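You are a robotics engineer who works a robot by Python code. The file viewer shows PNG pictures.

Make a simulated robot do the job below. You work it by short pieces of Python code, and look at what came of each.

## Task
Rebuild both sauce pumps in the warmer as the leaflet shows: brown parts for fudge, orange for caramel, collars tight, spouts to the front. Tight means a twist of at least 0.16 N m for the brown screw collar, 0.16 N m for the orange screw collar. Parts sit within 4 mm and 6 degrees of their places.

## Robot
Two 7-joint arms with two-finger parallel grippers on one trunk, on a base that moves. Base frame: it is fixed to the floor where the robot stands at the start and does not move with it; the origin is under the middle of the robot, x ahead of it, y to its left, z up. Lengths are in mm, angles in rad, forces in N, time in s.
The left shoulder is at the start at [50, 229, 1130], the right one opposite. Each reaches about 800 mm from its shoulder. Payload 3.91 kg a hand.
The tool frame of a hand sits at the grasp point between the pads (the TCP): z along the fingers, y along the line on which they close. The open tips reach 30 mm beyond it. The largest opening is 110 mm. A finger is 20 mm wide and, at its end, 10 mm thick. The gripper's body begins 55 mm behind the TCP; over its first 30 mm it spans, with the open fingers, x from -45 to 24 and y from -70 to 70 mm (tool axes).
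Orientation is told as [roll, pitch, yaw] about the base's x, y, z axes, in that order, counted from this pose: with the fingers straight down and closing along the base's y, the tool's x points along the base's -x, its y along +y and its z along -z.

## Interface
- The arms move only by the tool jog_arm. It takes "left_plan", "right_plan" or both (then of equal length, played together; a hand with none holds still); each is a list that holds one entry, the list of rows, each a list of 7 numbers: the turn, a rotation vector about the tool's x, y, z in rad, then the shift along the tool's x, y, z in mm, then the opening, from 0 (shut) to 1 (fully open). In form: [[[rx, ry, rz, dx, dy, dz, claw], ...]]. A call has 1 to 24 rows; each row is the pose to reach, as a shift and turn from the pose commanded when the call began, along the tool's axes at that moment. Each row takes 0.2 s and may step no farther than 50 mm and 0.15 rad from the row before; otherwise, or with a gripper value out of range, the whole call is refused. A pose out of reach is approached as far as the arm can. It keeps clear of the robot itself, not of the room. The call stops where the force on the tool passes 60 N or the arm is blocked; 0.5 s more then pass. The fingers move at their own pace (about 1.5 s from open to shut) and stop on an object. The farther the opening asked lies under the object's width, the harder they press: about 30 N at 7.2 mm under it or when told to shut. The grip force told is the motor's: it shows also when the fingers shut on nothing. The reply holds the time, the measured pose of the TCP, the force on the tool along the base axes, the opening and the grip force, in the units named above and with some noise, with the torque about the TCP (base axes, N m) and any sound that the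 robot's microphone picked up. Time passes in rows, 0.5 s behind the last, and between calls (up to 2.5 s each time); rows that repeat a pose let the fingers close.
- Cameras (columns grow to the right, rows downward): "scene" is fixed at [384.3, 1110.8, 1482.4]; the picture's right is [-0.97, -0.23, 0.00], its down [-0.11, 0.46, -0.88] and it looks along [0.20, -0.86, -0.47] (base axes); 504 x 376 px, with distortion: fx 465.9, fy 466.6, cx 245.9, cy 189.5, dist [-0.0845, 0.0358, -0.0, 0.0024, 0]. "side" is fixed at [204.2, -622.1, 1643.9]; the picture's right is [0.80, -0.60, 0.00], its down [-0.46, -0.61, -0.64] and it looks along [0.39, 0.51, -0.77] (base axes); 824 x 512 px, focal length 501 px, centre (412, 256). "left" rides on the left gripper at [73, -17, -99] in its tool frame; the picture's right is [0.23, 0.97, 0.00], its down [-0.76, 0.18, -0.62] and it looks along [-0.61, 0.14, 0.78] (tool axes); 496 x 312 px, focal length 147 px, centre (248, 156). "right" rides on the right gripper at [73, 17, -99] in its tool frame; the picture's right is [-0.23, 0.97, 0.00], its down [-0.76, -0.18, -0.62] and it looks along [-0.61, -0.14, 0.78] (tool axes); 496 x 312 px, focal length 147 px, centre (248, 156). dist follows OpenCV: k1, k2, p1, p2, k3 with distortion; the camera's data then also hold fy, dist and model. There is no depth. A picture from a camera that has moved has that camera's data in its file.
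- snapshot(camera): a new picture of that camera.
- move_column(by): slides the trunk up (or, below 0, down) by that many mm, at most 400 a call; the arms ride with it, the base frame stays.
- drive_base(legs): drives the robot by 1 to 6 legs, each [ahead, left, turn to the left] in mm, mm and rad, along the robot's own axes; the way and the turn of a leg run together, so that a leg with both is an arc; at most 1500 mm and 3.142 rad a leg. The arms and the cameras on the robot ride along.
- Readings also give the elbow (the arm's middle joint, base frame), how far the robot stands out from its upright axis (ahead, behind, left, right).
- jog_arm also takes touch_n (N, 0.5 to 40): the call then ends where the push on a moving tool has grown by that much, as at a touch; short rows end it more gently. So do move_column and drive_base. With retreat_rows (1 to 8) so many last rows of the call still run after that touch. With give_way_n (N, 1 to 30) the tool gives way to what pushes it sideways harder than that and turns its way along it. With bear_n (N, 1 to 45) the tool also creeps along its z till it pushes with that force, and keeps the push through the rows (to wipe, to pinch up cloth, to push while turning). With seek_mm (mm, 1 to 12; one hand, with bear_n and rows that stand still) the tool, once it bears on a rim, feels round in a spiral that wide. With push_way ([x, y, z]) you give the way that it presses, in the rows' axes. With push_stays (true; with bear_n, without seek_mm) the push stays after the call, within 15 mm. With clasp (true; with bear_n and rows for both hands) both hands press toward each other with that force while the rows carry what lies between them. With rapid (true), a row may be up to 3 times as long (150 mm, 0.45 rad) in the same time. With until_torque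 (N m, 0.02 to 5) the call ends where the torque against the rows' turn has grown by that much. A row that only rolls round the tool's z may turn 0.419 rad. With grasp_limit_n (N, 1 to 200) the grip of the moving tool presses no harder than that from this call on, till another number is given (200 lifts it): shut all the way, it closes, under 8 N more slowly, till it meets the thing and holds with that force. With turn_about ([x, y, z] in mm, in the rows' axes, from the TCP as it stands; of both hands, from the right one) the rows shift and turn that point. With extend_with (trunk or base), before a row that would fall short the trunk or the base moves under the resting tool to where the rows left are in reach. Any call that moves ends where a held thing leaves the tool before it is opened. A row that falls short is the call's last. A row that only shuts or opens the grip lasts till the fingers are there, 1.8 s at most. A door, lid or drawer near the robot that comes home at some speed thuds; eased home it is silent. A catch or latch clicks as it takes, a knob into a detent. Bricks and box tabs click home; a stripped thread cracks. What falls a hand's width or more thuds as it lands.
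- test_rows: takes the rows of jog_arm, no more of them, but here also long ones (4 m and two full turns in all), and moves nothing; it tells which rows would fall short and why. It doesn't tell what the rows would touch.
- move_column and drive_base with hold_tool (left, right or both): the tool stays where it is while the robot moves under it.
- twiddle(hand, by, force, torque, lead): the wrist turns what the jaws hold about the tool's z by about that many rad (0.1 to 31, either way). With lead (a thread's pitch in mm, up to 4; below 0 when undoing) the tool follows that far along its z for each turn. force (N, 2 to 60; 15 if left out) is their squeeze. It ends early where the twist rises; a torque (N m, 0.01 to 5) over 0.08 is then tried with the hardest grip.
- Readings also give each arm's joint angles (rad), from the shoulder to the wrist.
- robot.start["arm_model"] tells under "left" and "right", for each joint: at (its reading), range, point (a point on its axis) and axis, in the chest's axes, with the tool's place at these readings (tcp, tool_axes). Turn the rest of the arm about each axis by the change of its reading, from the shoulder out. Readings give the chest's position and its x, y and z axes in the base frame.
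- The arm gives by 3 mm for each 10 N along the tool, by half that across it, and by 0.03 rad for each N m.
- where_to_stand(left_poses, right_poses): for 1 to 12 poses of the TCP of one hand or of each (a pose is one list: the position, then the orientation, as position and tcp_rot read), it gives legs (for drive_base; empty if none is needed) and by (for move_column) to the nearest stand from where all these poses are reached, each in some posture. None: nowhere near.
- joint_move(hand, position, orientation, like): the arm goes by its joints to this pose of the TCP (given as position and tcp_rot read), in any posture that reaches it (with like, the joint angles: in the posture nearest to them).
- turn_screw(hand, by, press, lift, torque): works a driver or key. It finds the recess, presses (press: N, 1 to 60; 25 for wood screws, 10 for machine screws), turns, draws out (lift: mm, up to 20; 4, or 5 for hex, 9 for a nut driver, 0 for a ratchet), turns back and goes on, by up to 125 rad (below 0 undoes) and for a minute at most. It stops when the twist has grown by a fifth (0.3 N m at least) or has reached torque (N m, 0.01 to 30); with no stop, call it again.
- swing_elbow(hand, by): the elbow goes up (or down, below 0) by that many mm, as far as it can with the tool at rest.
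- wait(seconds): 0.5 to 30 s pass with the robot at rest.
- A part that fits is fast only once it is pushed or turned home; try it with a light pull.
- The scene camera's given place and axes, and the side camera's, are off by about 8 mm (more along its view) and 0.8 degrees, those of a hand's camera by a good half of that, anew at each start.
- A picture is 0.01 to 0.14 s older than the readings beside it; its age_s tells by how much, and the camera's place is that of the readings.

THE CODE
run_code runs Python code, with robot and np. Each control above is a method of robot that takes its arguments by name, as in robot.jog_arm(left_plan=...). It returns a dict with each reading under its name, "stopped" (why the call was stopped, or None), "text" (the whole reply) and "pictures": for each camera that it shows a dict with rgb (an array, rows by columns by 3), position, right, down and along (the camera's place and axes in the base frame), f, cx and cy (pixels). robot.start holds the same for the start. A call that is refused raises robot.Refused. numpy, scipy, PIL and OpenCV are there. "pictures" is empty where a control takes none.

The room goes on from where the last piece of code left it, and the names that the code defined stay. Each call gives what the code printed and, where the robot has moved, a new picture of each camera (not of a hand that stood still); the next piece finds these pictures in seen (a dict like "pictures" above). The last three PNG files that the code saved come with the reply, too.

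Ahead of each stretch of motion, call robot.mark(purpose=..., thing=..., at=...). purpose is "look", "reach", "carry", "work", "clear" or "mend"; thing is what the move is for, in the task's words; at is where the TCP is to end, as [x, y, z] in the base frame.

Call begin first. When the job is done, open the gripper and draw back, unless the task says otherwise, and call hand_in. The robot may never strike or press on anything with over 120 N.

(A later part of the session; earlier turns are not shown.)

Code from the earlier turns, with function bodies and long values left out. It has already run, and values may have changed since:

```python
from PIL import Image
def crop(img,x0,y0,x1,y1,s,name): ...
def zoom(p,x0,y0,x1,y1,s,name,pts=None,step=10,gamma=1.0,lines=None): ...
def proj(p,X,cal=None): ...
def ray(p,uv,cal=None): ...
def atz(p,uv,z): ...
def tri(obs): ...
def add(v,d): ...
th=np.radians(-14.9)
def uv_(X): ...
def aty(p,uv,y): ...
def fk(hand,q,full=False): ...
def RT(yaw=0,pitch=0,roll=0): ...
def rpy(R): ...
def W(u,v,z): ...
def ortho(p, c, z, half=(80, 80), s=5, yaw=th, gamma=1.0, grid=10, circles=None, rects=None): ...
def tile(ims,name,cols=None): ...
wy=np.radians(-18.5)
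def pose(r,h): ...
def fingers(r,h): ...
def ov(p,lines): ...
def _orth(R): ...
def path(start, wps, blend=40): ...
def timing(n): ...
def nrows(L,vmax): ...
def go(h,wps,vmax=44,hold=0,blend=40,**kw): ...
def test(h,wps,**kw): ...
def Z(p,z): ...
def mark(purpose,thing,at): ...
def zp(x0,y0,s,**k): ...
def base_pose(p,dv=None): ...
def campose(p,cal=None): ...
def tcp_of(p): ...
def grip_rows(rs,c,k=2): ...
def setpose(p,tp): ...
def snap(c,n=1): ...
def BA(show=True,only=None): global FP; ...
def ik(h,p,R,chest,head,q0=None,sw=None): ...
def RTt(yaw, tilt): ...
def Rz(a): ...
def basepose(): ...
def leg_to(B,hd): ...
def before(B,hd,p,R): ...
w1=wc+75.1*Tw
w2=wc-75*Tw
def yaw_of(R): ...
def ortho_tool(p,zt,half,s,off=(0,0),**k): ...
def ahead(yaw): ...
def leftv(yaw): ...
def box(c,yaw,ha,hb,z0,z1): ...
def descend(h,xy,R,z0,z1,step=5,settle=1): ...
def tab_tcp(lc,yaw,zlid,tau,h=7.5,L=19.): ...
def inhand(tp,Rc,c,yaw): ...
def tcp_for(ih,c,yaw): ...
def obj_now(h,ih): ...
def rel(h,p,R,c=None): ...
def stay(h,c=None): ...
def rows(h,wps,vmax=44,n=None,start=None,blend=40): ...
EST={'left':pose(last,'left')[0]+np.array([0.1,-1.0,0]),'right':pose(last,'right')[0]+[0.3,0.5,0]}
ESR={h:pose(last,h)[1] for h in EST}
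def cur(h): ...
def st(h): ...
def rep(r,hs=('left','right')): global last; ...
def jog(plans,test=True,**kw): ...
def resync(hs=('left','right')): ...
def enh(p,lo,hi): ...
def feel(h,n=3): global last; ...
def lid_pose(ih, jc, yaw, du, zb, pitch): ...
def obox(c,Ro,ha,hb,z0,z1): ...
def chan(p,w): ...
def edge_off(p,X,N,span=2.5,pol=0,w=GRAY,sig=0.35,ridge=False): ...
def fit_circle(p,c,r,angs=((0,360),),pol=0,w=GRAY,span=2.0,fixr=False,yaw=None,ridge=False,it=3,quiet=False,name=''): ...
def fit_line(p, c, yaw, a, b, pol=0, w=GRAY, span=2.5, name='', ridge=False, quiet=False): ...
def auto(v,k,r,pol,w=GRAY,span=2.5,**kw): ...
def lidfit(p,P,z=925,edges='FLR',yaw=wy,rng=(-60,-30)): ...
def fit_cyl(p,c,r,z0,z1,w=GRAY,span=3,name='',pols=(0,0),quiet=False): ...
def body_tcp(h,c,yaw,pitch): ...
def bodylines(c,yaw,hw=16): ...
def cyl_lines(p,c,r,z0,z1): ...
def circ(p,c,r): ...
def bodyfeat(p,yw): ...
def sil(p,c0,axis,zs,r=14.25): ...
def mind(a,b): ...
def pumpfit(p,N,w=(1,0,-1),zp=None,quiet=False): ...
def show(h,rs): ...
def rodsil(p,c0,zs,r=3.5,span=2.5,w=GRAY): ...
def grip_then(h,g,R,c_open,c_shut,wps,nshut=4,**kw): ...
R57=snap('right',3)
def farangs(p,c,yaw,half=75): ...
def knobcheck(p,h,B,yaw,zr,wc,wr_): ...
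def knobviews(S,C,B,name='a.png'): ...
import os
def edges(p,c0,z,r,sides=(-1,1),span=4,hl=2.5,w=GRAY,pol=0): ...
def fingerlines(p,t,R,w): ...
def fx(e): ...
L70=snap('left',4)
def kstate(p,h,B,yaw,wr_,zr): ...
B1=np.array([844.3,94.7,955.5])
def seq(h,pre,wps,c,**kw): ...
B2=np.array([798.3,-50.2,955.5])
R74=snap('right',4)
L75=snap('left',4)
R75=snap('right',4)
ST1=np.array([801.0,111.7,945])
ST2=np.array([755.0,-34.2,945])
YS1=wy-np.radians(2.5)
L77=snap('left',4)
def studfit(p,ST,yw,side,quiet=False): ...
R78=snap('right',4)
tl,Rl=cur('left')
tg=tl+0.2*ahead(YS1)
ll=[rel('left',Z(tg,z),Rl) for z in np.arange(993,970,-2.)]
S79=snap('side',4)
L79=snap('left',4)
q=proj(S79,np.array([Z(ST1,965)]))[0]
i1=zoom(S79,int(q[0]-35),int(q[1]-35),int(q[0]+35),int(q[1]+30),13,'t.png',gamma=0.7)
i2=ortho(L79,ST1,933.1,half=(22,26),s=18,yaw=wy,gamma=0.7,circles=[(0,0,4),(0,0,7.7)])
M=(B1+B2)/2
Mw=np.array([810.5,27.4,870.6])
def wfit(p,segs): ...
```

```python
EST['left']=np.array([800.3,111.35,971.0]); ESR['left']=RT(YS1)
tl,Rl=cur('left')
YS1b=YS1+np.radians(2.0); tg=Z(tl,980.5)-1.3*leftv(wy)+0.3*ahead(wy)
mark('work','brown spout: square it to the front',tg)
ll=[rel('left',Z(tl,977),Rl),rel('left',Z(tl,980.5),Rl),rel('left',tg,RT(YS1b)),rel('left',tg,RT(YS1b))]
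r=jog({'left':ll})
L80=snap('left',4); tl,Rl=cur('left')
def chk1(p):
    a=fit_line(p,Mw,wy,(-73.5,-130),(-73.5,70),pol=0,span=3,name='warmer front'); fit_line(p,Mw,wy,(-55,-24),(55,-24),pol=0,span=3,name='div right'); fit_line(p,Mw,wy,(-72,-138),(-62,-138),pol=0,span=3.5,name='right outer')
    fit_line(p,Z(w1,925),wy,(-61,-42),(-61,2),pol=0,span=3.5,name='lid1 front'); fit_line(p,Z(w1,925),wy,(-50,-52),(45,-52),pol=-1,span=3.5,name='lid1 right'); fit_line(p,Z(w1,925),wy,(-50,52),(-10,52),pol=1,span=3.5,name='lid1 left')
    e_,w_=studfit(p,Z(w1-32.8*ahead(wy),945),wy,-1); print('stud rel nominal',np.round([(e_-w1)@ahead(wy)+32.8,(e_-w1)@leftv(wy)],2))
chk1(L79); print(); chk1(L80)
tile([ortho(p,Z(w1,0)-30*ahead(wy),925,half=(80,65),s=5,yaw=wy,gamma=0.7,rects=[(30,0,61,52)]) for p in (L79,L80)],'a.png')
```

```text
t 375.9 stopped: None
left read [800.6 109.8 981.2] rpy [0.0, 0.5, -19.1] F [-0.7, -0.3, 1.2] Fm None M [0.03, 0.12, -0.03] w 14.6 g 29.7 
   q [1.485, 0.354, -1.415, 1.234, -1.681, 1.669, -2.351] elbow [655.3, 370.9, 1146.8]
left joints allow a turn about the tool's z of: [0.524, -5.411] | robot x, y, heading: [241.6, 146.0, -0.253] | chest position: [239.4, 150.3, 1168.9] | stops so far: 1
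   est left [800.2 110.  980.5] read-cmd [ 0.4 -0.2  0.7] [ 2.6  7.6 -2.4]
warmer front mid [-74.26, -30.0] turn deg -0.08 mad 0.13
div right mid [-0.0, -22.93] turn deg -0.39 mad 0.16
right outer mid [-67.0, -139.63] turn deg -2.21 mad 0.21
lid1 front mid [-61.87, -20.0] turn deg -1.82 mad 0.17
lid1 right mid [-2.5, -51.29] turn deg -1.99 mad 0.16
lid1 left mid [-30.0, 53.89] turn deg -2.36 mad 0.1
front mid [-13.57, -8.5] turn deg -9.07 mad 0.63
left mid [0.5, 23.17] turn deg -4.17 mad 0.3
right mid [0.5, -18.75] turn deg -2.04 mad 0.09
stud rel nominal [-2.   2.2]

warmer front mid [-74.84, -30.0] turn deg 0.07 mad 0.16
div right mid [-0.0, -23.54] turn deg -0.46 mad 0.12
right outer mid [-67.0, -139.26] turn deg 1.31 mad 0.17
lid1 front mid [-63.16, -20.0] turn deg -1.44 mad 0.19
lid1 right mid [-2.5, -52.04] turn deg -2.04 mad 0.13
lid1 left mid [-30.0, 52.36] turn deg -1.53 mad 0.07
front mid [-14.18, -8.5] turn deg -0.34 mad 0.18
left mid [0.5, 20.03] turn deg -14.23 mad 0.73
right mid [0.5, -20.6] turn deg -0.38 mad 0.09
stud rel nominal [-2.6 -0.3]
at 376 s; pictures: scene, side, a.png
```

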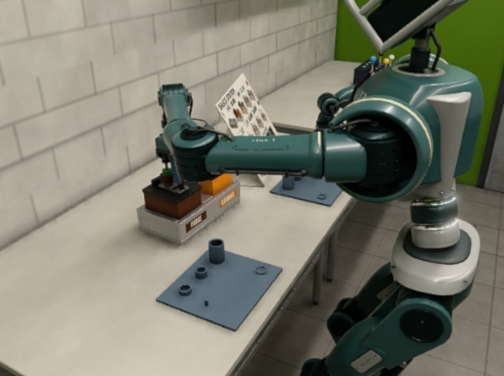

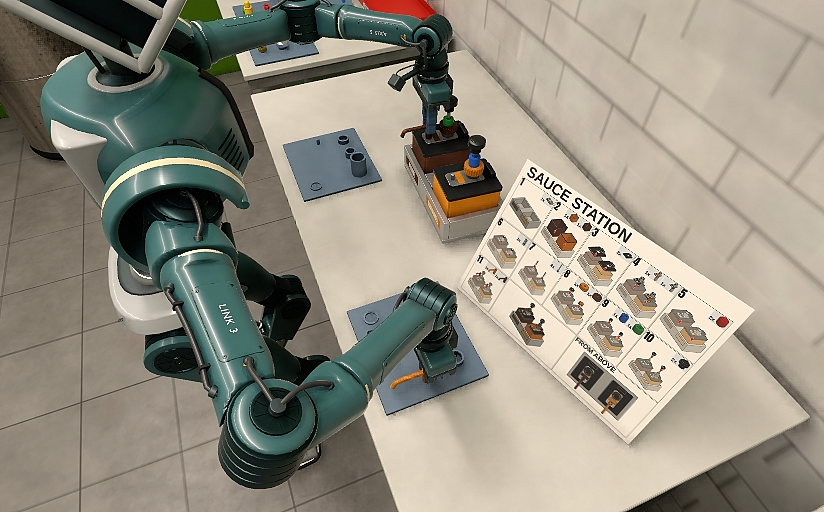

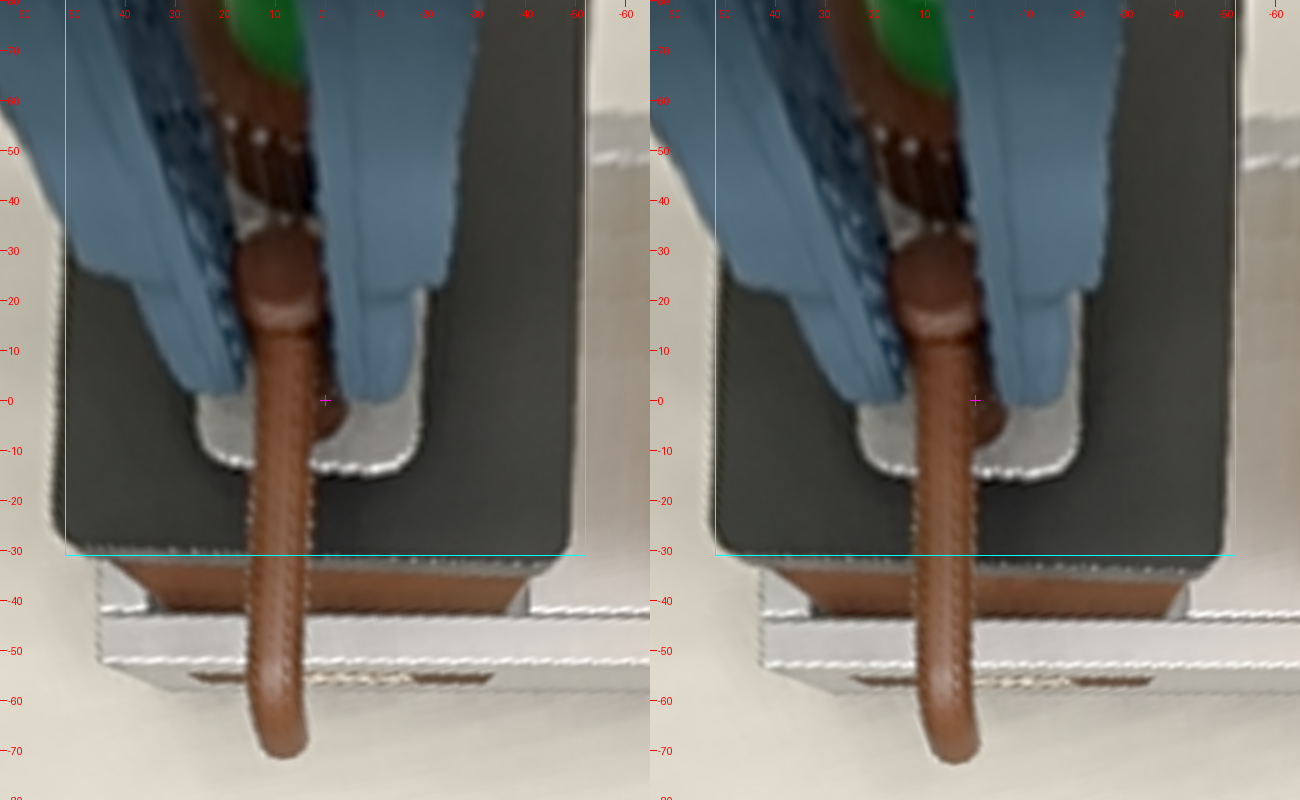

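```python
tl,Rl=cur('left'); tr,Rr=cur('right')
restL=W(545,500,1030)
wl=[(Z(tl,1035),Rl,0.45,25),(restL,RT(th+0.15),0.6)]
ll=[stay('left',0.36)]+rows('left',wl,vmax=36)
YS2=wy
hovR=Z(ST2+1.0*ahead(wy),997.5)
wr=[(Z(tr,945),RT(th),0.0,45),(W(625,80,1020),RT(YS2),0.0,80),(Z(hovR,1026),RT(YS2),0.0,16),(hovR,RT(YS2),0.0)]
rr=[stay('right')]+rows('right',wr,n=16)
print(len(ll),len(rr)); print(mind(ll,rr)); show('left',ll); show('right',rr)
assert mind(ll,rr).min()>260
mark('carry','orange spout to the caramel pump (left hand lets go and draws back)',hovR)
r=jog({'left':ll+[ll[-1]],'right':rr+[rr[-1]]})
R81=snap('right',4); S81=snap('side',3); C81=snap('scene',6)
tr,Rr=cur('right'); YP2=wy-np.radians(1.2)
for p in (R74,R75):
    s_,_=fit_circle(p,ST2,3.0,pol=-1,yaw=wy,span=2.5,quiet=True); e_,w_=studfit(p,s_,YP2,1,True); print('ref offset',np.round([(s_-e_)@ahead(YP2),(s_-e_)@leftv(YP2)],2),round(w_,2))
e_,w_=studfit(R81,ST2,YP2,1); print('stud',e_,w_)
print('tcp-stud',(tr-e_)@ahead(YS2),(tr-e_)@leftv(YS2))
ft,_=fit_circle(R81,Z(tr-1.2*ahead(YS2),tr[2]-46.5),7.7,pol=-1,w=(1,0,-1),angs=((95,175),),yaw=YS2,name='foot2',span=2.5,fixr=True)
print('foot-stud',(ft-e_)@ahead(YS2),(ft-e_)@leftv(YS2))
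for nm,p in (('side',S81),('scene',C81)): print(nm,'tube',fx(edges(p,ST2,955,7.7,pol=-1,hl=2,w=(1,0,-1))),'stud',fx(edges(p,ST2,937,4,pol=1,hl=1.5,span=3)))
im1=ortho(R81,ST2,945,half=(22,24),s=14,yaw=wy,gamma=0.8,circles=[(0,0,4),(0,0,7.7)])
q=proj(S81,np.array([Z(ST2,950)]))[0]; i2=zoom(S81,int(q[0]-18),int(q[1]-20),int(q[0]+18),int(q[1]+16),18,'t.png',gamma=0.7)
q=proj(C81,np.array([Z(ST2,950)]))[0]; i3=zoom(C81,int(q[0]-18),int(q[1]-20),int(q[0]+18),int(q[1]+16),18,'t.png',gamma=0.7)
tile([im1,i2,i3],'a.png'); Image.open('a.png').resize((1990,640)).save('a.png'); os.remove('t.png')
```

```text
13 17
[542. 542. 542. 542. 529. 507. 486. 468. 453. 441. 430. 418. 406. 396. 391. 391. 391.]
left
[[ 745  745  745  735  710  685  659  634  609  584  563  550  545]
 [ 312  312  312  322  345  369  392  416  440  463  483  496  500]
 [ 980  989 1008 1033 1034 1033 1033 1032 1032 1031 1030 1030 1030]]
right
[[ 534  534  534  535  544  556  568  581  593  606  623  647  675  708  735  739  739]
 [-187 -187 -187 -183 -157 -121  -85  -49  -13   23   57   89  115  138  158  161  161]
 [ 858  867  890  925  952  963  974  984  994 1004 1012 1019 1023 1024 1023 1005  998]]
t 380.4 stopped: None
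left read [ 659.   342.5 1033.4] rpy [-0.2, 0.2, -6.5] F [1.2, 0.0, 0.4] Fm None M [0.02, 0.0, -0.04] w 65.4 g 0.0 
   q [1.457, 1.246, -1.246, 2.176, -1.47, 1.77, -2.066] elbow [531.7, 606.7, 1161.6]
right read [ 755.6  -33.6 1000.2] rpy [-0.1, -0.4, -18.7] F [-0.2, 0.0, 0.3] Fm None M [0.03, -0.02, -0.07] w 14.5 g 29.7 
   q [1.508, 0.227, -1.391, 1.192, -1.695, 1.698, -2.117] elbow [514.9, -210.1, 1151.8]
left joints allow a turn about the tool's z of: [0.873, -5.061] | right joints allow a turn about the tool's z of: [5.061, -0.873] | robot x, y, heading: [241.6, 146.0, -0.253] | chest position: [239.4, 150.5, 1169.0] | stops so far: 1
   est left [ 655.8  343.  1030.5] read-cmd [ 3.8 -0.6  3.4] [-3.5  4.4 -2.9]
   est right [755.9 -34.4 997.9] read-cmd [-0.3  0.9  2.7] [-3.2 -6.3 -4.1]
ref offset [-0.  -0.1] 41.48
ref offset [-0.   0.1] 41.55
front mid [-13.81, 8.5] turn deg 0.32 mad 0.77
left mid [0.5, 20.91] turn deg -1.94 mad 0.1
right mid [0.5, -20.33] turn deg -0.16 mad 0.1
stud [753.  -33.2 945. ] 41.23906470951104
tcp-stud 3.1109388451103617 -0.2266016129851728
foot2 centre [754.59, -34.12, 951.4] shift(u,v) [-0.12, -0.17] r 7.7 mad 0.02 n 16 / 20
foot-stud 1.7905173030768344 -0.3917819261658982
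side tube [-9.61, 4.45] stud [-3.39, 2.09]
scene tube [-11.51, 10.32] stud [-5.44, 5.66]
at 380 s; pictures: scene, right, left, side, a.png
```

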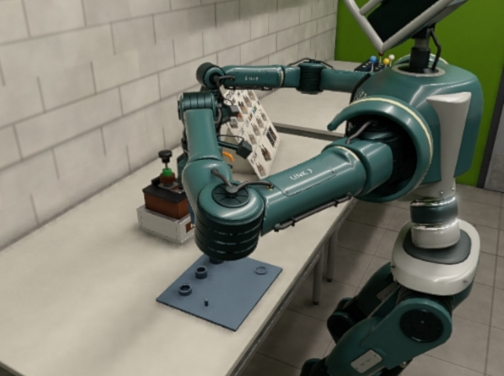

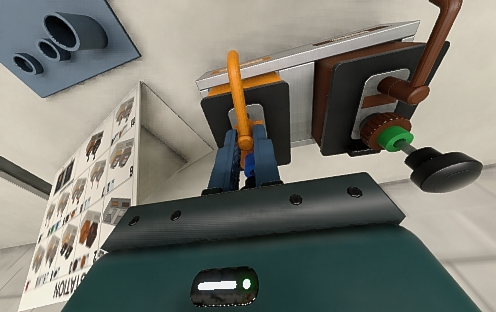

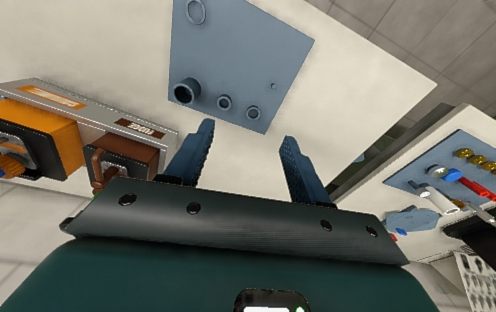

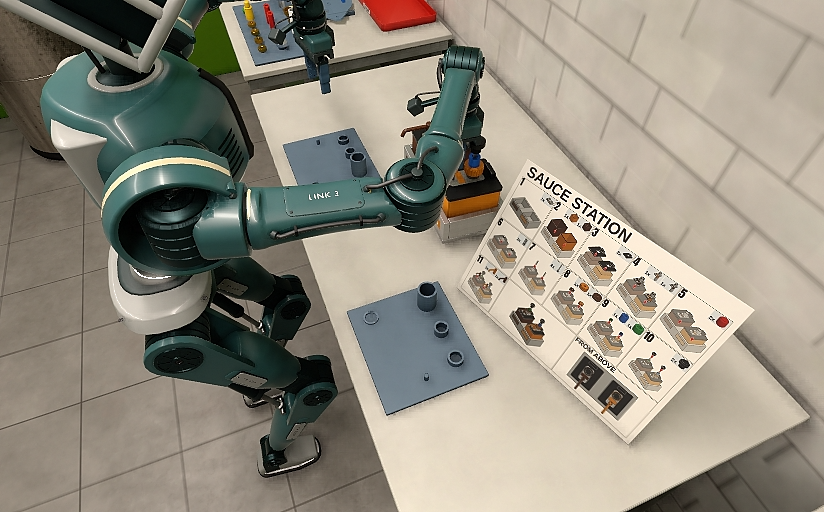

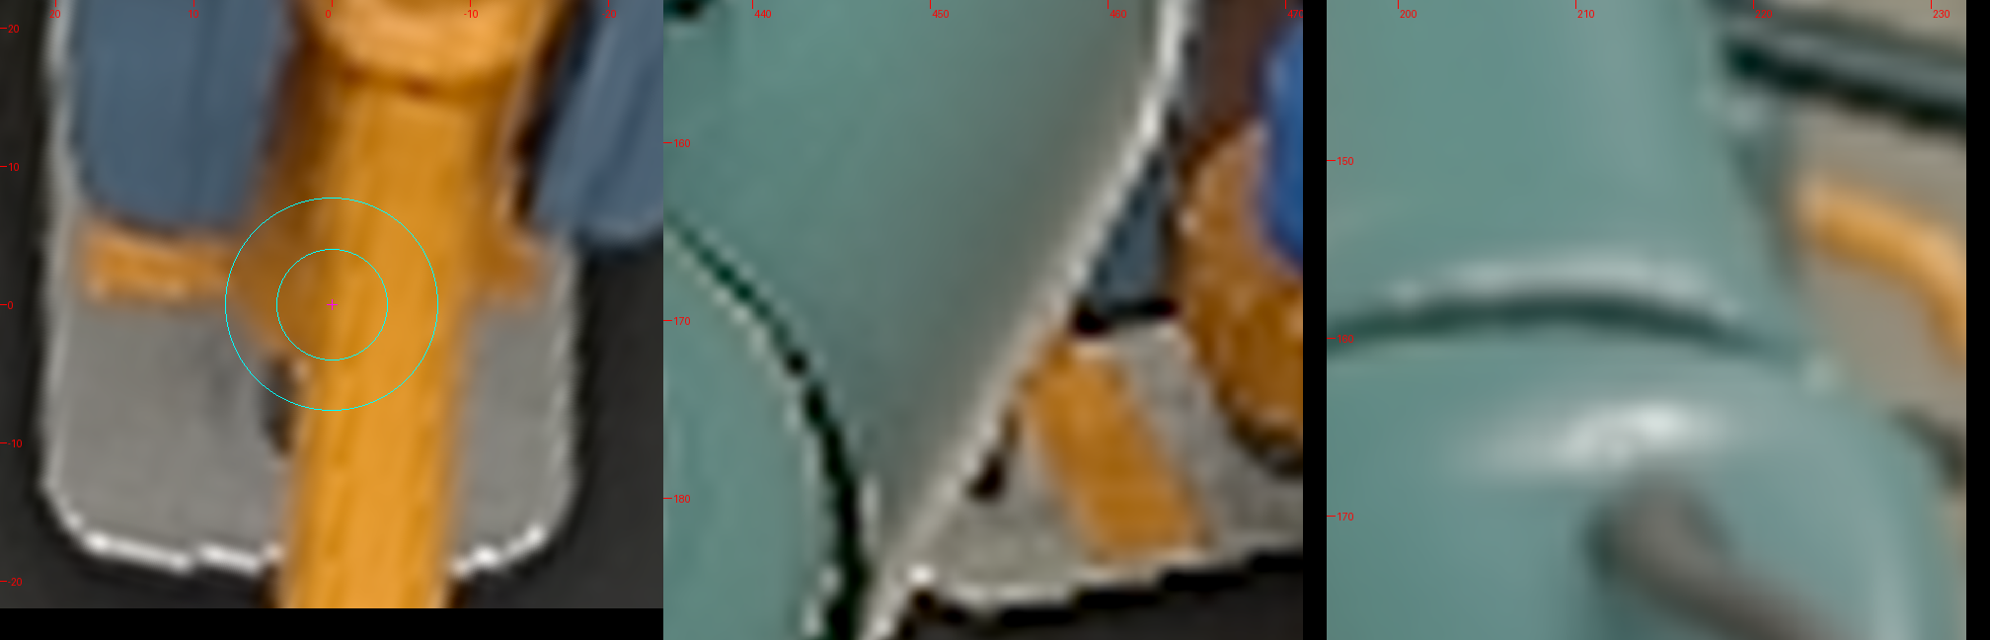

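```python
def sfeat(p,S):
    a=fit_line(p,Z(S,933.1),YP2,(9.4,9),(9.4,15),pol=0,w=(1,0,-1),span=3,quiet=True)[0]
    b=fit_line(p,Z(S,925),YP2-0.008,(-28,8),(-28,42),pol=0,span=3,quiet=True)[0]
    c_=fit_line(p,Z(S,933.1),YP2,(-11.6,4),(-11.6,14),pol=1,w=(0,0,1),span=3,quiet=True)[0]
    d=fit_line(p,Z(S,933.1),YP2,(-11.6,14),(-11.6,4),pol=1,w=(0,0,1),span=3,quiet=True)[0]
    l=fit_line(p,Z(S,925),YP2-0.008,(-20,52),(20,52),pol=1,span=3,quiet=True)[1]; r_=fit_line(p,Z(S,925),YP2-0.008,(-20,-52),(20,-52),pol=-1,span=3,quiet=True)[1]
    return np.array([a,b,c_,d,(l+r_)/2,l-r_])
for p in (R74,R75):
    s_,_=fit_circle(p,ST2,3.0,pol=-1,yaw=wy,span=2.5,quiet=True); print(np.round(sfeat(p,s_),2))
print(np.round(sfeat(R81,e_),2), 'e_ rel tcp',(e_-tr)@ahead(YS2),(e_-tr)@leftv(YS2))
ortho(R81,e_,933.1,half=(36,56),s=12,yaw=wy,gamma=0.8,circles=[(0,0,4)]).save('a.png')
```

```text
[  9.5 -26.8 -10.1 -11.5   0.7 103.5]
[  9.3 -26.9 -10.2 -11.6   0.5 103.6]
[  9.4 -28.7 -11.2 -12.8   0.7 102.8] e_ rel tcp -3.1109388451103617 0.2266016129851728
at 380 s; pictures: a.png
```

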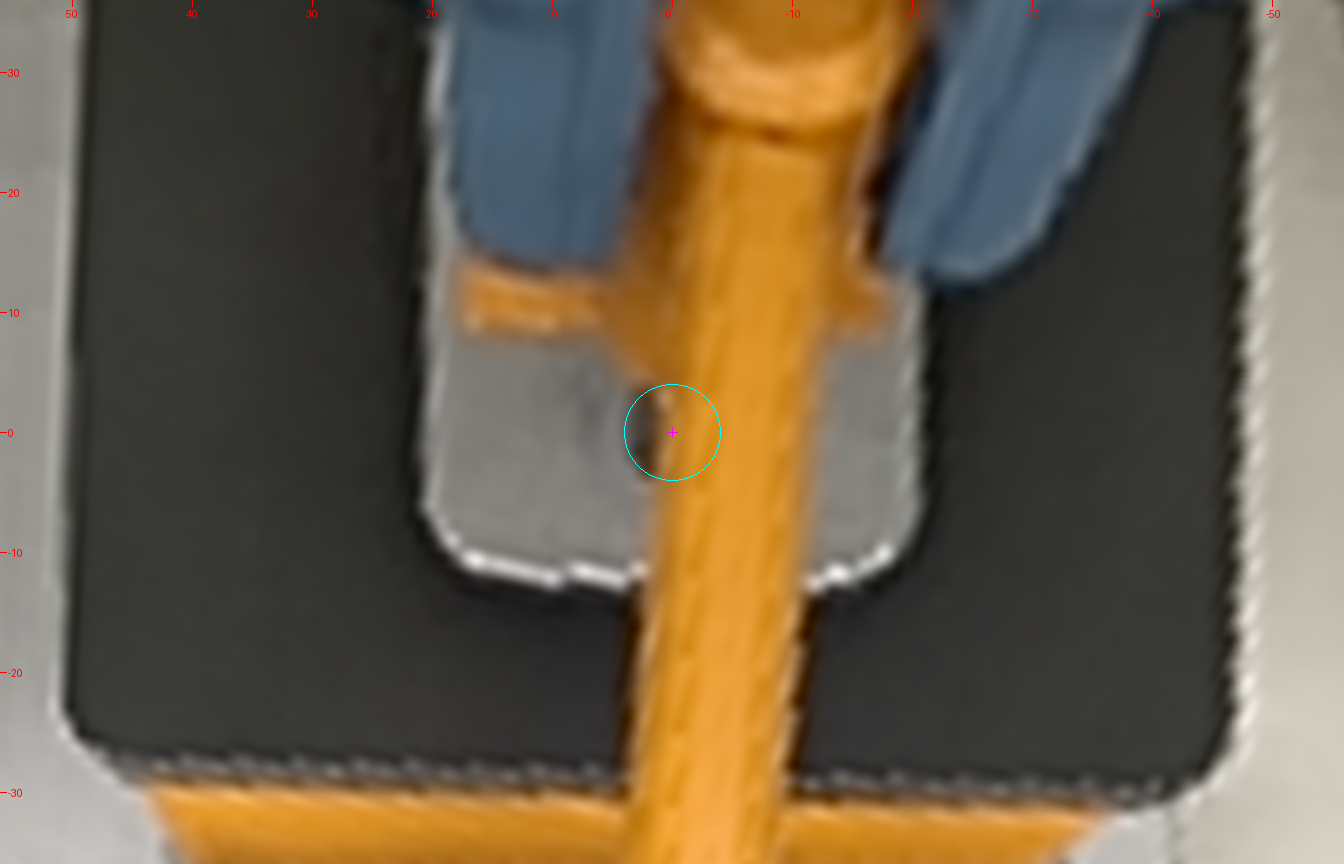

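```python
tg=Z(tr,0)-1.9*ahead(YS2)+0.1*leftv(YS2)
mark('carry','orange spout over the caramel stud',Z(tg,994))
rr=[rel('right',Z(tg,z),Rr) for z in (996.5,995,994,994)]
r=jog({'right':rr})
R82=snap('right',4); tr,Rr=cur('right')
e2=e_-0.5*ahead(wy)
print(np.round(sfeat(R82,e2),2)); a=fit_line(R82,Z(e2,933.1),YP2,(9.4,9),(9.4,15),pol=0,w=(1,0,-1),span=3,name='stripe')
e3,w_=studfit(R82,e2,YP2,1); print('tcp-e2',(tr-e2)@ahead(YS2),(tr-e2)@leftv(YS2),'e3-e2',(e3-e2)@ahead(YS2),(e3-e2)@leftv(YS2))
ortho(R82,e2,933.1,half=(36,56),s=12,yaw=wy,gamma=0.8,circles=[(0,0,4)]).save('a.png')
```

```text
t 381.3 stopped: None
right read [755.4 -33.8 993. ] rpy [-0.1, -0.4, -18.7] F [0.9, 0.3, 0.0] Fm None M [0.0, 0.01, -0.01] w 14.5 g 30.7 
   q [1.499, 0.23, -1.395, 1.203, -1.698, 1.691, -2.11] elbow [513.9, -208.4, 1148.9]
right joints allow a turn about the tool's z of: [5.236, -0.873] | robot x, y, heading: [241.6, 146.0, -0.253] | chest position: [239.5, 150.5, 1169.0] | stops so far: 1
   est right [754.1 -33.7 994. ] read-cmd [ 1.3 -0.1 -1. ] [-2.7 -5.4 -3.5]
[  9.6 -28.  -10.3 -11.9   0.5 103.7]
stripe mid [9.56, 12.0] turn deg -7.47 mad 0.14
front mid [-11.83, 8.5] turn deg 1.41 mad 0.21
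left mid [0.5, 20.57] turn deg 0.52 mad 0.16
right mid [0.5, -21.03] turn deg -0.59 mad 0.1
tcp-e2 1.7109388451103367 -0.12660161298518616 e3-e2 -0.23897062347617334 -0.22253137824186314
at 381 s; pictures: scene, right, side, a.png
```

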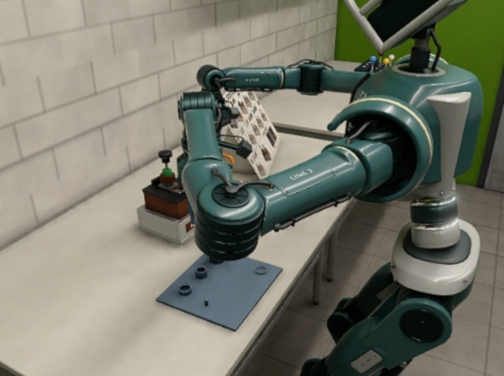

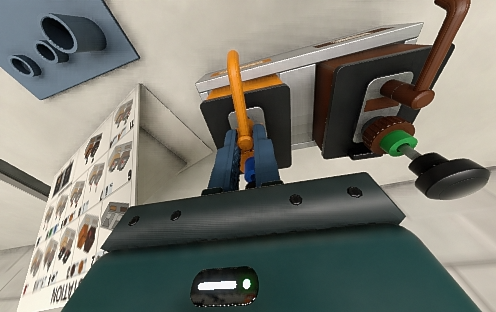

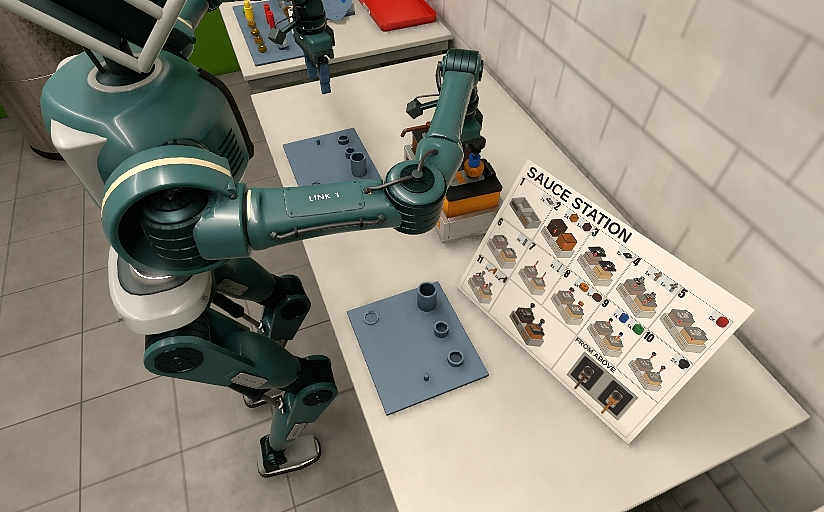

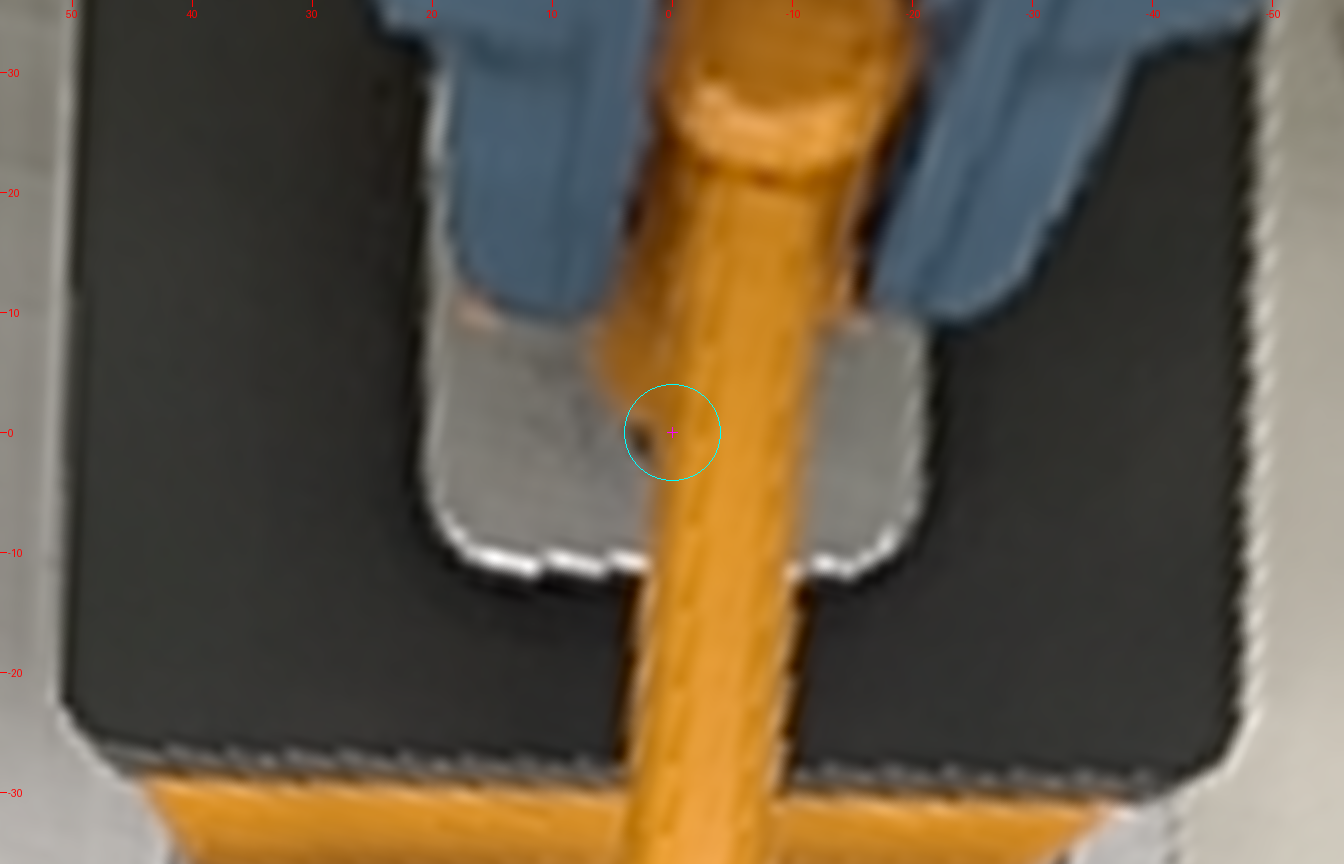

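```python
tg=tr-0.3*ahead(YS2)
mark('work','orange spout: press it onto the caramel stud',Z(tg,980))
rr=[rel('right',Z(tg,z),Rr) for z in np.arange(992,969,-2.)]
r=jog({'right':rr},touch_n=22)
R83=snap('right',4)
ortho(R83,e2,933.1,half=(70,56),s=7,yaw=wy,gamma=0.8,circles=[(0,0,4),(0,0,7.7)]).save('a.png')
```

```text
t 383.9 stopped: None
right read [754.5 -33.2 979.6] rpy [0.0, -0.4, -18.7] F [2.7, -0.5, 16.2] Fm None M [-0.06, 0.22, -0.03] w 14.5 g 29.7 
   q [1.473, 0.234, -1.407, 1.203, -1.712, 1.663, -2.114] elbow [516.4, -212.0, 1139.6]
right joints allow a turn about the tool's z of: [5.236, -0.873] | robot x, y, heading: [241.6, 146.0, -0.253] | chest position: [239.9, 150.6, 1168.0] | heard: snap | stops so far: 1
   est right [754.5 -33.2 979.6] read-cmd [0.7 0.4 9.6] [-1.8 -5.7 -3.5]
at 384 s; pictures: scene, right, side, a.png
```

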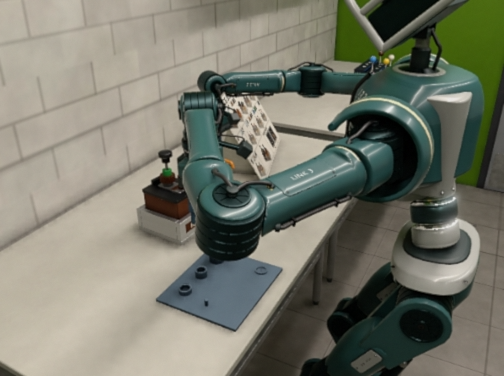

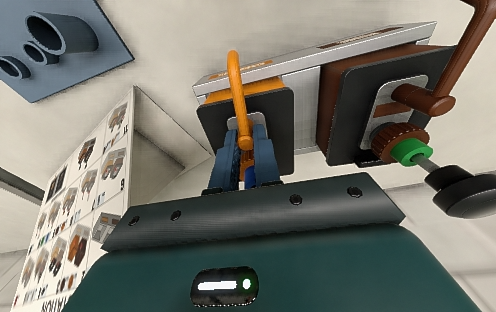

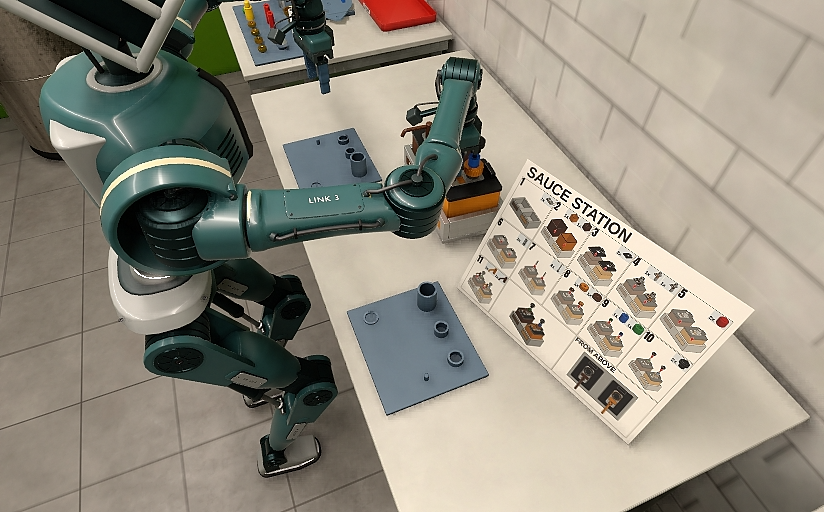

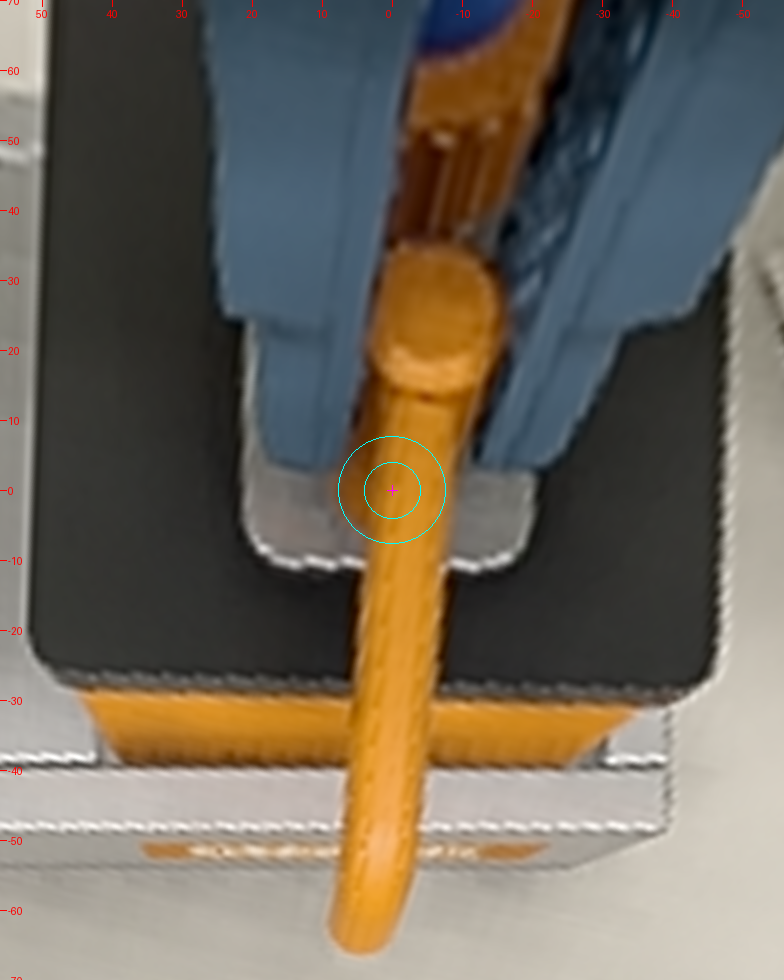

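```python
def armyaw(p,S,zc,w,yaw=wy,name=''):
    S=Z(S,zc); y=yaw
    for i in range(3):
        a=fit_line(p,S,y,(-50,4.6),(-16,4.6),pol=0,w=w,span=4 if i==0 else 2,quiet=True); b=fit_line(p,S,y,(-50,-4.6),(-16,-4.6),pol=0,w=w,span=4 if i==0 else 2,quiet=True)
        d=np.radians((a[2]+b[2])/2); m=S+(-33)*ahead(y)+(a[1]+b[1])/2*leftv(y); y+=d; S=m+33*ahead(y)
    print(name,'arm yaw rel wy %.2f'%np.degrees(y-wy),'rel given %.2f'%np.degrees(y-yaw),'width %.1f'%(a[1]-b[1]),'edges',np.round([a[2],b[2]],1),'root',np.round(S,1)); return y
tr,Rr=cur('right')
armyaw(R78,np.array([466.6,-317.4,0]),842,(1,0,-1),th,'R78 on tray')
armyaw(R81,np.array([754.6,-34.1,0]),982,(1,0,-1),wy-0.06,'R81')
armyaw(R82,np.array([752.8,-33.4,0]),978,(1,0,-1),wy-0.07,'R82')
armyaw(R83,np.array([753.0,-32.9,0]),963.6,(1,0,-1),wy-0.08,'R83')
armyaw(L75,np.array([650.3,390.3,0]),842,(1,0,-1),th,'L75 on tray')
armyaw(L80,np.array([800.2,110,0]),964.5,(1,0,-1),wy,'L80')
fit_line(R83,Mw,wy,(-73.5,-130),(-73.5,70),pol=0,span=3,name='warmer front')
fit_line(R83,Z(w2,925),wy-0.02,(-50,-52),(10,-52),pol=-1,span=3.5,name='lid2 right (-1.15)'); fit_line(R83,Z(w2,925),wy-0.02,(-50,52),(45,52),pol=1,span=3.5,name='lid2 left (-1.15)')
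studfit(R83,e2,wy,1)
print(np.degrees(last['right_tcp_rot']))
```

```text
R78 on tray arm yaw rel wy 2.89 rel given -0.71 width 8.5 edges [-0.1  0.1] root [ 466.6 -317.5  842. ]
R81 arm yaw rel wy -4.90 rel given -1.46 width 8.5 edges [-0.1  0.1] root [754.6 -34.1 982. ]
R82 arm yaw rel wy -5.13 rel given -1.12 width 8.4 edges [-0.  0.] root [752.7 -33.5 978. ]
R83 arm yaw rel wy -5.31 rel given -0.73 width 8.4 edges [ 0.2 -0.2] root [753.  -33.  963.6]
L75 on tray arm yaw rel wy 4.13 rel given 0.53 width 8.1 edges [ 0.2 -0.2] root [650.3 390.3 842. ]
L80 arm yaw rel wy -0.13 rel given -0.13 width 8.0 edges [ 0.3 -0.2] root [800.2 110.  964.5]
warmer front mid [-74.11, -30.0] turn deg -0.02 mad 0.12
lid2 right (-1.15) mid [-20.0, -52.54] turn deg -0.78 mad 0.12
lid2 left (-1.15) mid [-2.5, 51.53] turn deg -0.81 mad 0.03
front mid [-11.13, 8.5] turn deg 0.36 mad 0.22
left mid [0.5, 21.35] turn deg 0.8 mad 0.11
right mid [0.5, -20.4] turn deg -2.95 mad 0.17
[  0.   -0.4 -18.7]
at 384 s; pictures: none, as the robot has not moved
```

```python
EST['right']=np.array([753.85,-33.6,970.0]); ESR['right']=RT(YS2)
tr,Rr=cur('right'); tg=Z(tr,979)
mark('mend','orange spout: turn it to the front',tg)
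rr=[rel('right',Z(tr,975.5),Rr),rel('right',tg,Rr)]+[rel('right',tg,RT(YS2+np.radians(a))) for a in (1.6,3.2,4.8,4.8)]
r=jog({'right':rr},until_torque=0.15)
R84=snap('right',4); tr,Rr=cur('right')
armyaw(R84,np.array([752.7,-33.2,0]),963.6,(1,0,-1),wy-0.02,'R84')
fit_line(R84,Mw,wy,(-73.5,-130),(-73.5,70),pol=0,span=3,name='warmer front')
fit_line(R84,Z(w2,925),wy-0.02,(-50,-52),(0,-52),pol=-1,span=3.5,name='lid2 right (-1.15)'); fit_line(R84,Z(w2,925),wy-0.02,(-50,52),(45,52),pol=1,span=3.5,name='lid2 left (-1.15)')
studfit(R84,e2,wy,1)
tile([ortho(p,e2,933.1,half=(70,56),s=7,yaw=wy,gamma=0.8,circles=[(0,0,4),(0,0,7.7)]) for p in (R83,R84)],'a.png')
```

```text
t 385.6 stopped: None
right read [754.1 -33.4 979.5] rpy [-0.2, 0.2, -13.9] F [0.6, -0.9, 1.7] Fm None M [-0.02, -0.02, 0.02] w 14.5 g 30.2 
   q [1.478, 0.232, -1.412, 1.203, -1.705, 1.667, -2.197] elbow [516.7, -213.0, 1143.2]
right joints allow a turn about the tool's z of: [5.236, -0.698] | robot x, y, heading: [241.6, 146.0, -0.253] | chest position: [239.9, 149.4, 1168.1] | heard: pop | stops so far: 1
   est right [753.9 -33.6 979. ] read-cmd [0.2 0.2 0.5] [-3.2  3.9 -2.9]
R84 arm yaw rel wy -0.34 rel given 0.81 width 8.4 edges [ 0.3 -0.2] root [752.6 -33.5 963.6]
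warmer front mid [-74.58, -30.0] turn deg 0.04 mad 0.18
lid2 right (-1.15) mid [-25.0, -51.43] turn deg 1.78 mad 0.14
lid2 left (-1.15) mid [-2.5, 53.31] turn deg 1.9 mad 0.18
front mid [-12.6, 8.5] turn deg 1.34 mad 0.18
left mid [0.5, 20.57] turn deg 3.78 mad 0.16
right mid [0.5, -21.33] turn deg -3.54 mad 0.2
at 386 s; pictures: scene, right, side, a.png
```

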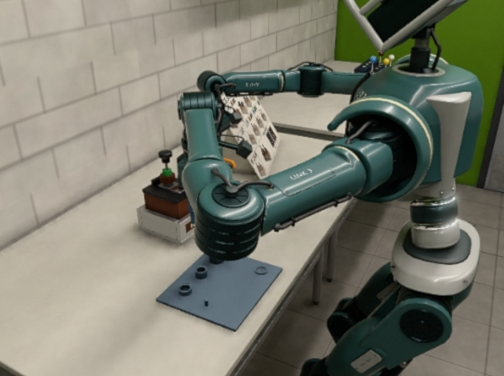

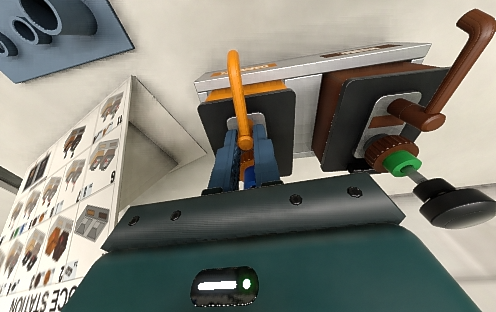

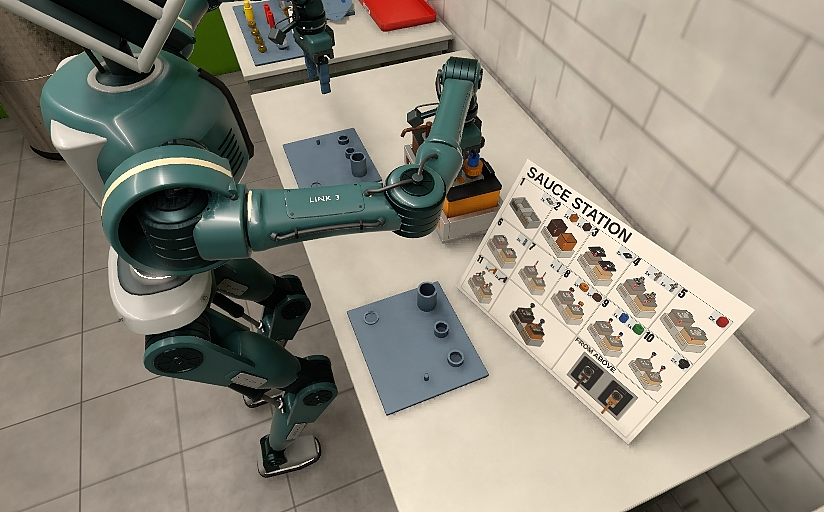

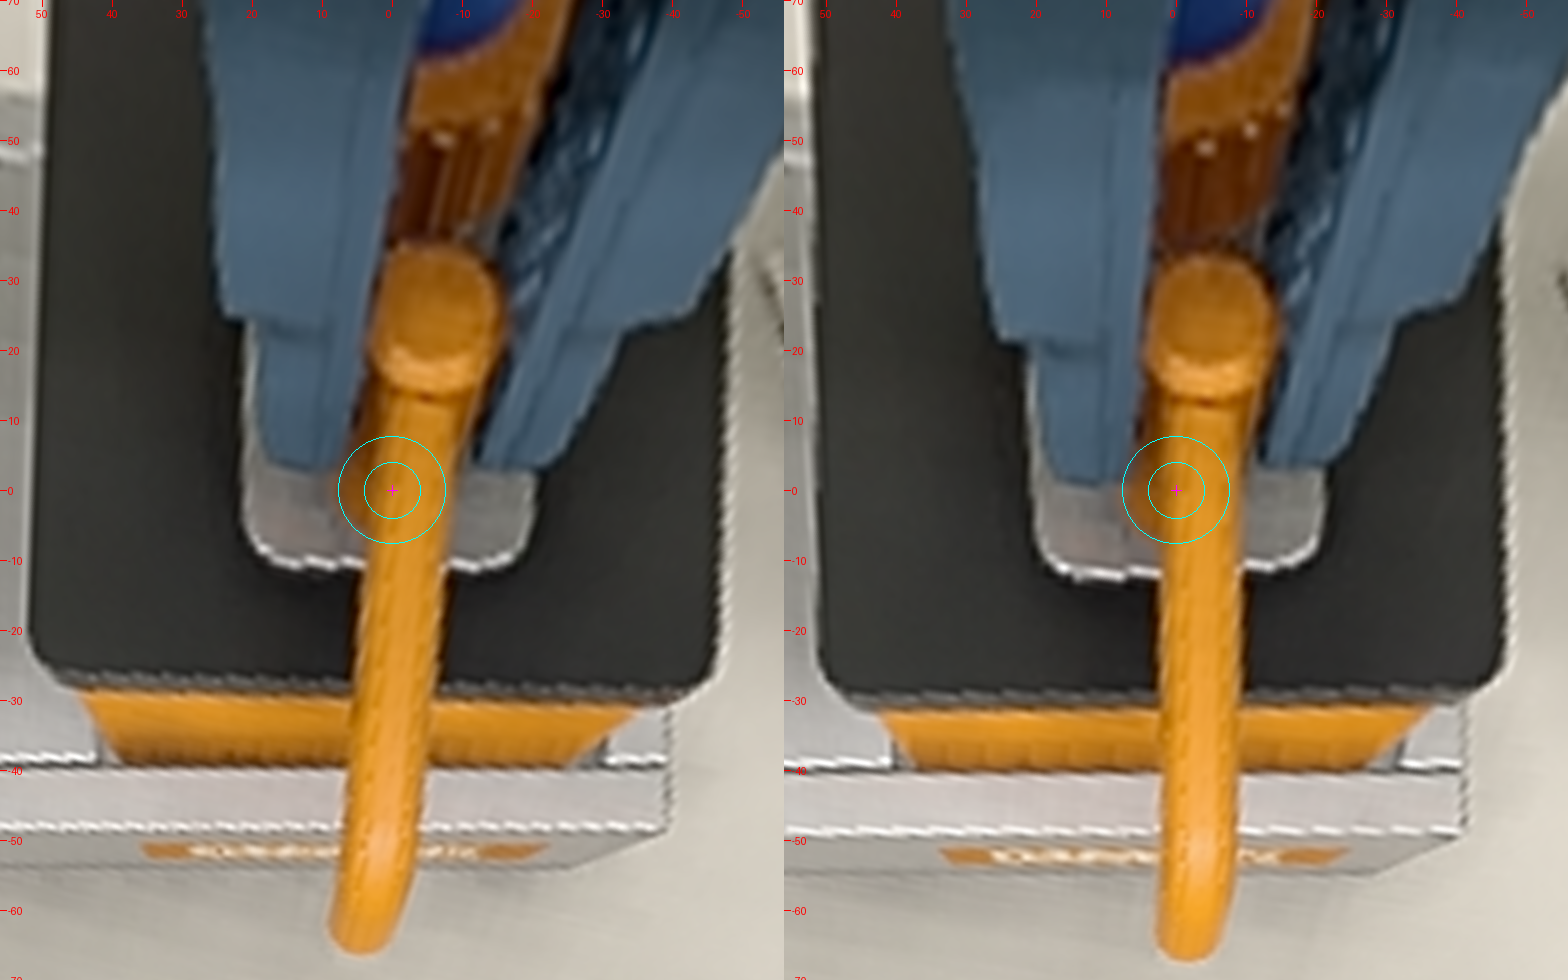

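```python
tr,Rr=cur('right')
mark('mend','orange spout: press it home again',Z(tr,979.5))
rr=[rel('right',Z(tr,z),Rr) for z in (977,975,973,971,969.5)]
r=jog({'right':rr},touch_n=24)
R85=snap('right',4)
armyaw(R85,np.array([752.7,-33.2,0]),963.6,(1,0,-1),wy-0.01,'R85')
```

```text
t 386.8 stopped: None
right read [753.5 -32.6 977.8] rpy [0.1, -0.2, -13.9] F [-0.6, -3.2, 18.7] Fm None M [-0.1, 0.18, 0.02] w 14.5 g 30.4 
   q [1.475, 0.234, -1.412, 1.203, -1.709, 1.662, -2.199] elbow [514.7, -214.0, 1142.1]
right joints allow a turn about the tool's z of: [5.236, -0.698] | robot x, y, heading: [241.6, 146.0, -0.253] | chest position: [239.4, 149.7, 1167.8] | stops so far: 1
   est right [753.9 -33.6 969.5] read-cmd [-0.4  1.   8.3] [ 1.  -4.4 -2.9]
R85 arm yaw rel wy 0.05 rel given 0.63 width 7.8 edges [-0.2 -1.7] root [753.  -32.3 963.6]
at 387 s; pictures: scene, side
```

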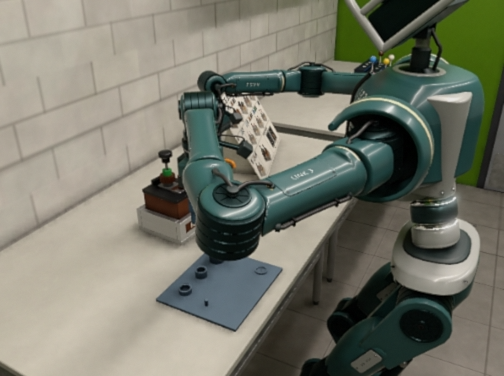

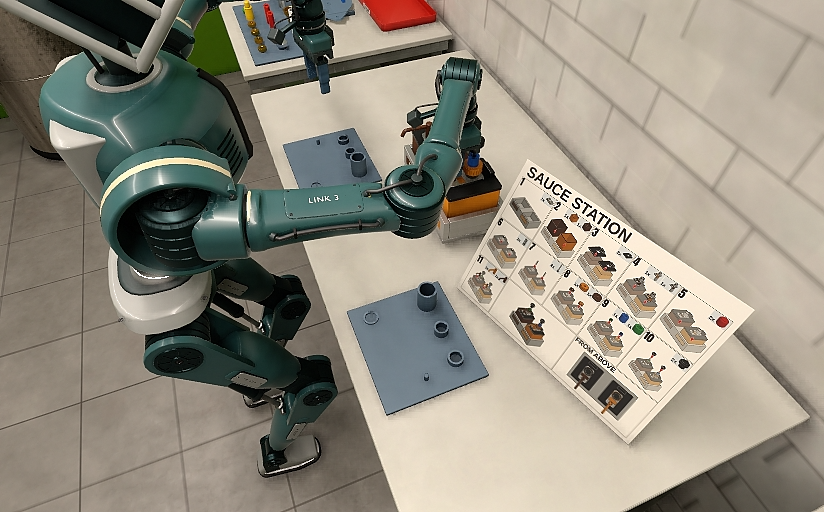

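```python
tr,Rr=cur('right')
mark('mend','orange spout: try it with a light pull',Z(tr,984))
rr=[rel('right',Z(tr,z),Rr) for z in (975,979,982,984,984,984)]
r=jog({'right':rr})
R86=snap('right',4); S86=snap('side',4); tr,Rr=cur('right')
for p in (R84,R86):
    e3,w_=studfit(p,e2,wy,1,True); l=fit_line(p,Z(w2,925),wy+0.01,(-50,52),(0,52),pol=1,span=3.5,quiet=True); r_=fit_line(p,Z(w2,925),wy+0.01,(-50,-52),(0,-52),pol=-1,span=3.5,quiet=True); print('plate w',round(w_,2),'lid w',round(l[1]-r_[1],2))
q=proj(S86,np.array([Z(B2,950)]))[0]
tile([zoom(p,int(q[0]-30),int(q[1]-35),int(q[0]+30),int(q[1]+35),10,'t.png',gamma=0.7) for p in (S81,S86)]+[ortho(R86,e2,933.1,half=(35,32),s=10,yaw=wy,gamma=0.8,circles=[(0,0,4),(0,0,7.7)])],'a.png'); os.remove('t.png')
```

```text
t 388.1 stopped: None
right read [755.5 -34.3 983.8] rpy [0.1, -0.1, -13.9] F [0.6, 0.7, -0.2] Fm [0.02, 0.27, -0.17] M [-0.04, 0.01, 0.0] w 14.5 g 29.7 
   q [1.487, 0.232, -1.408, 1.199, -1.7, 1.672, -2.199] elbow [512.7, -211.2, 1144.6]
right joints allow a turn about the tool's z of: [5.236, -0.698] | robot x, y, heading: [241.6, 146.0, -0.253] | chest position: [240.8, 151.0, 1168.4] | stops so far: 1
   est right [753.9 -33.6 984. ] read-cmd [ 1.6 -0.7 -0.2] [ 0.7 -1.2 -2.9]
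plate w 41.91 lid w 103.94
plate w 41.61 lid w 103.99
at 388 s; pictures: scene, right, side, a.png
```

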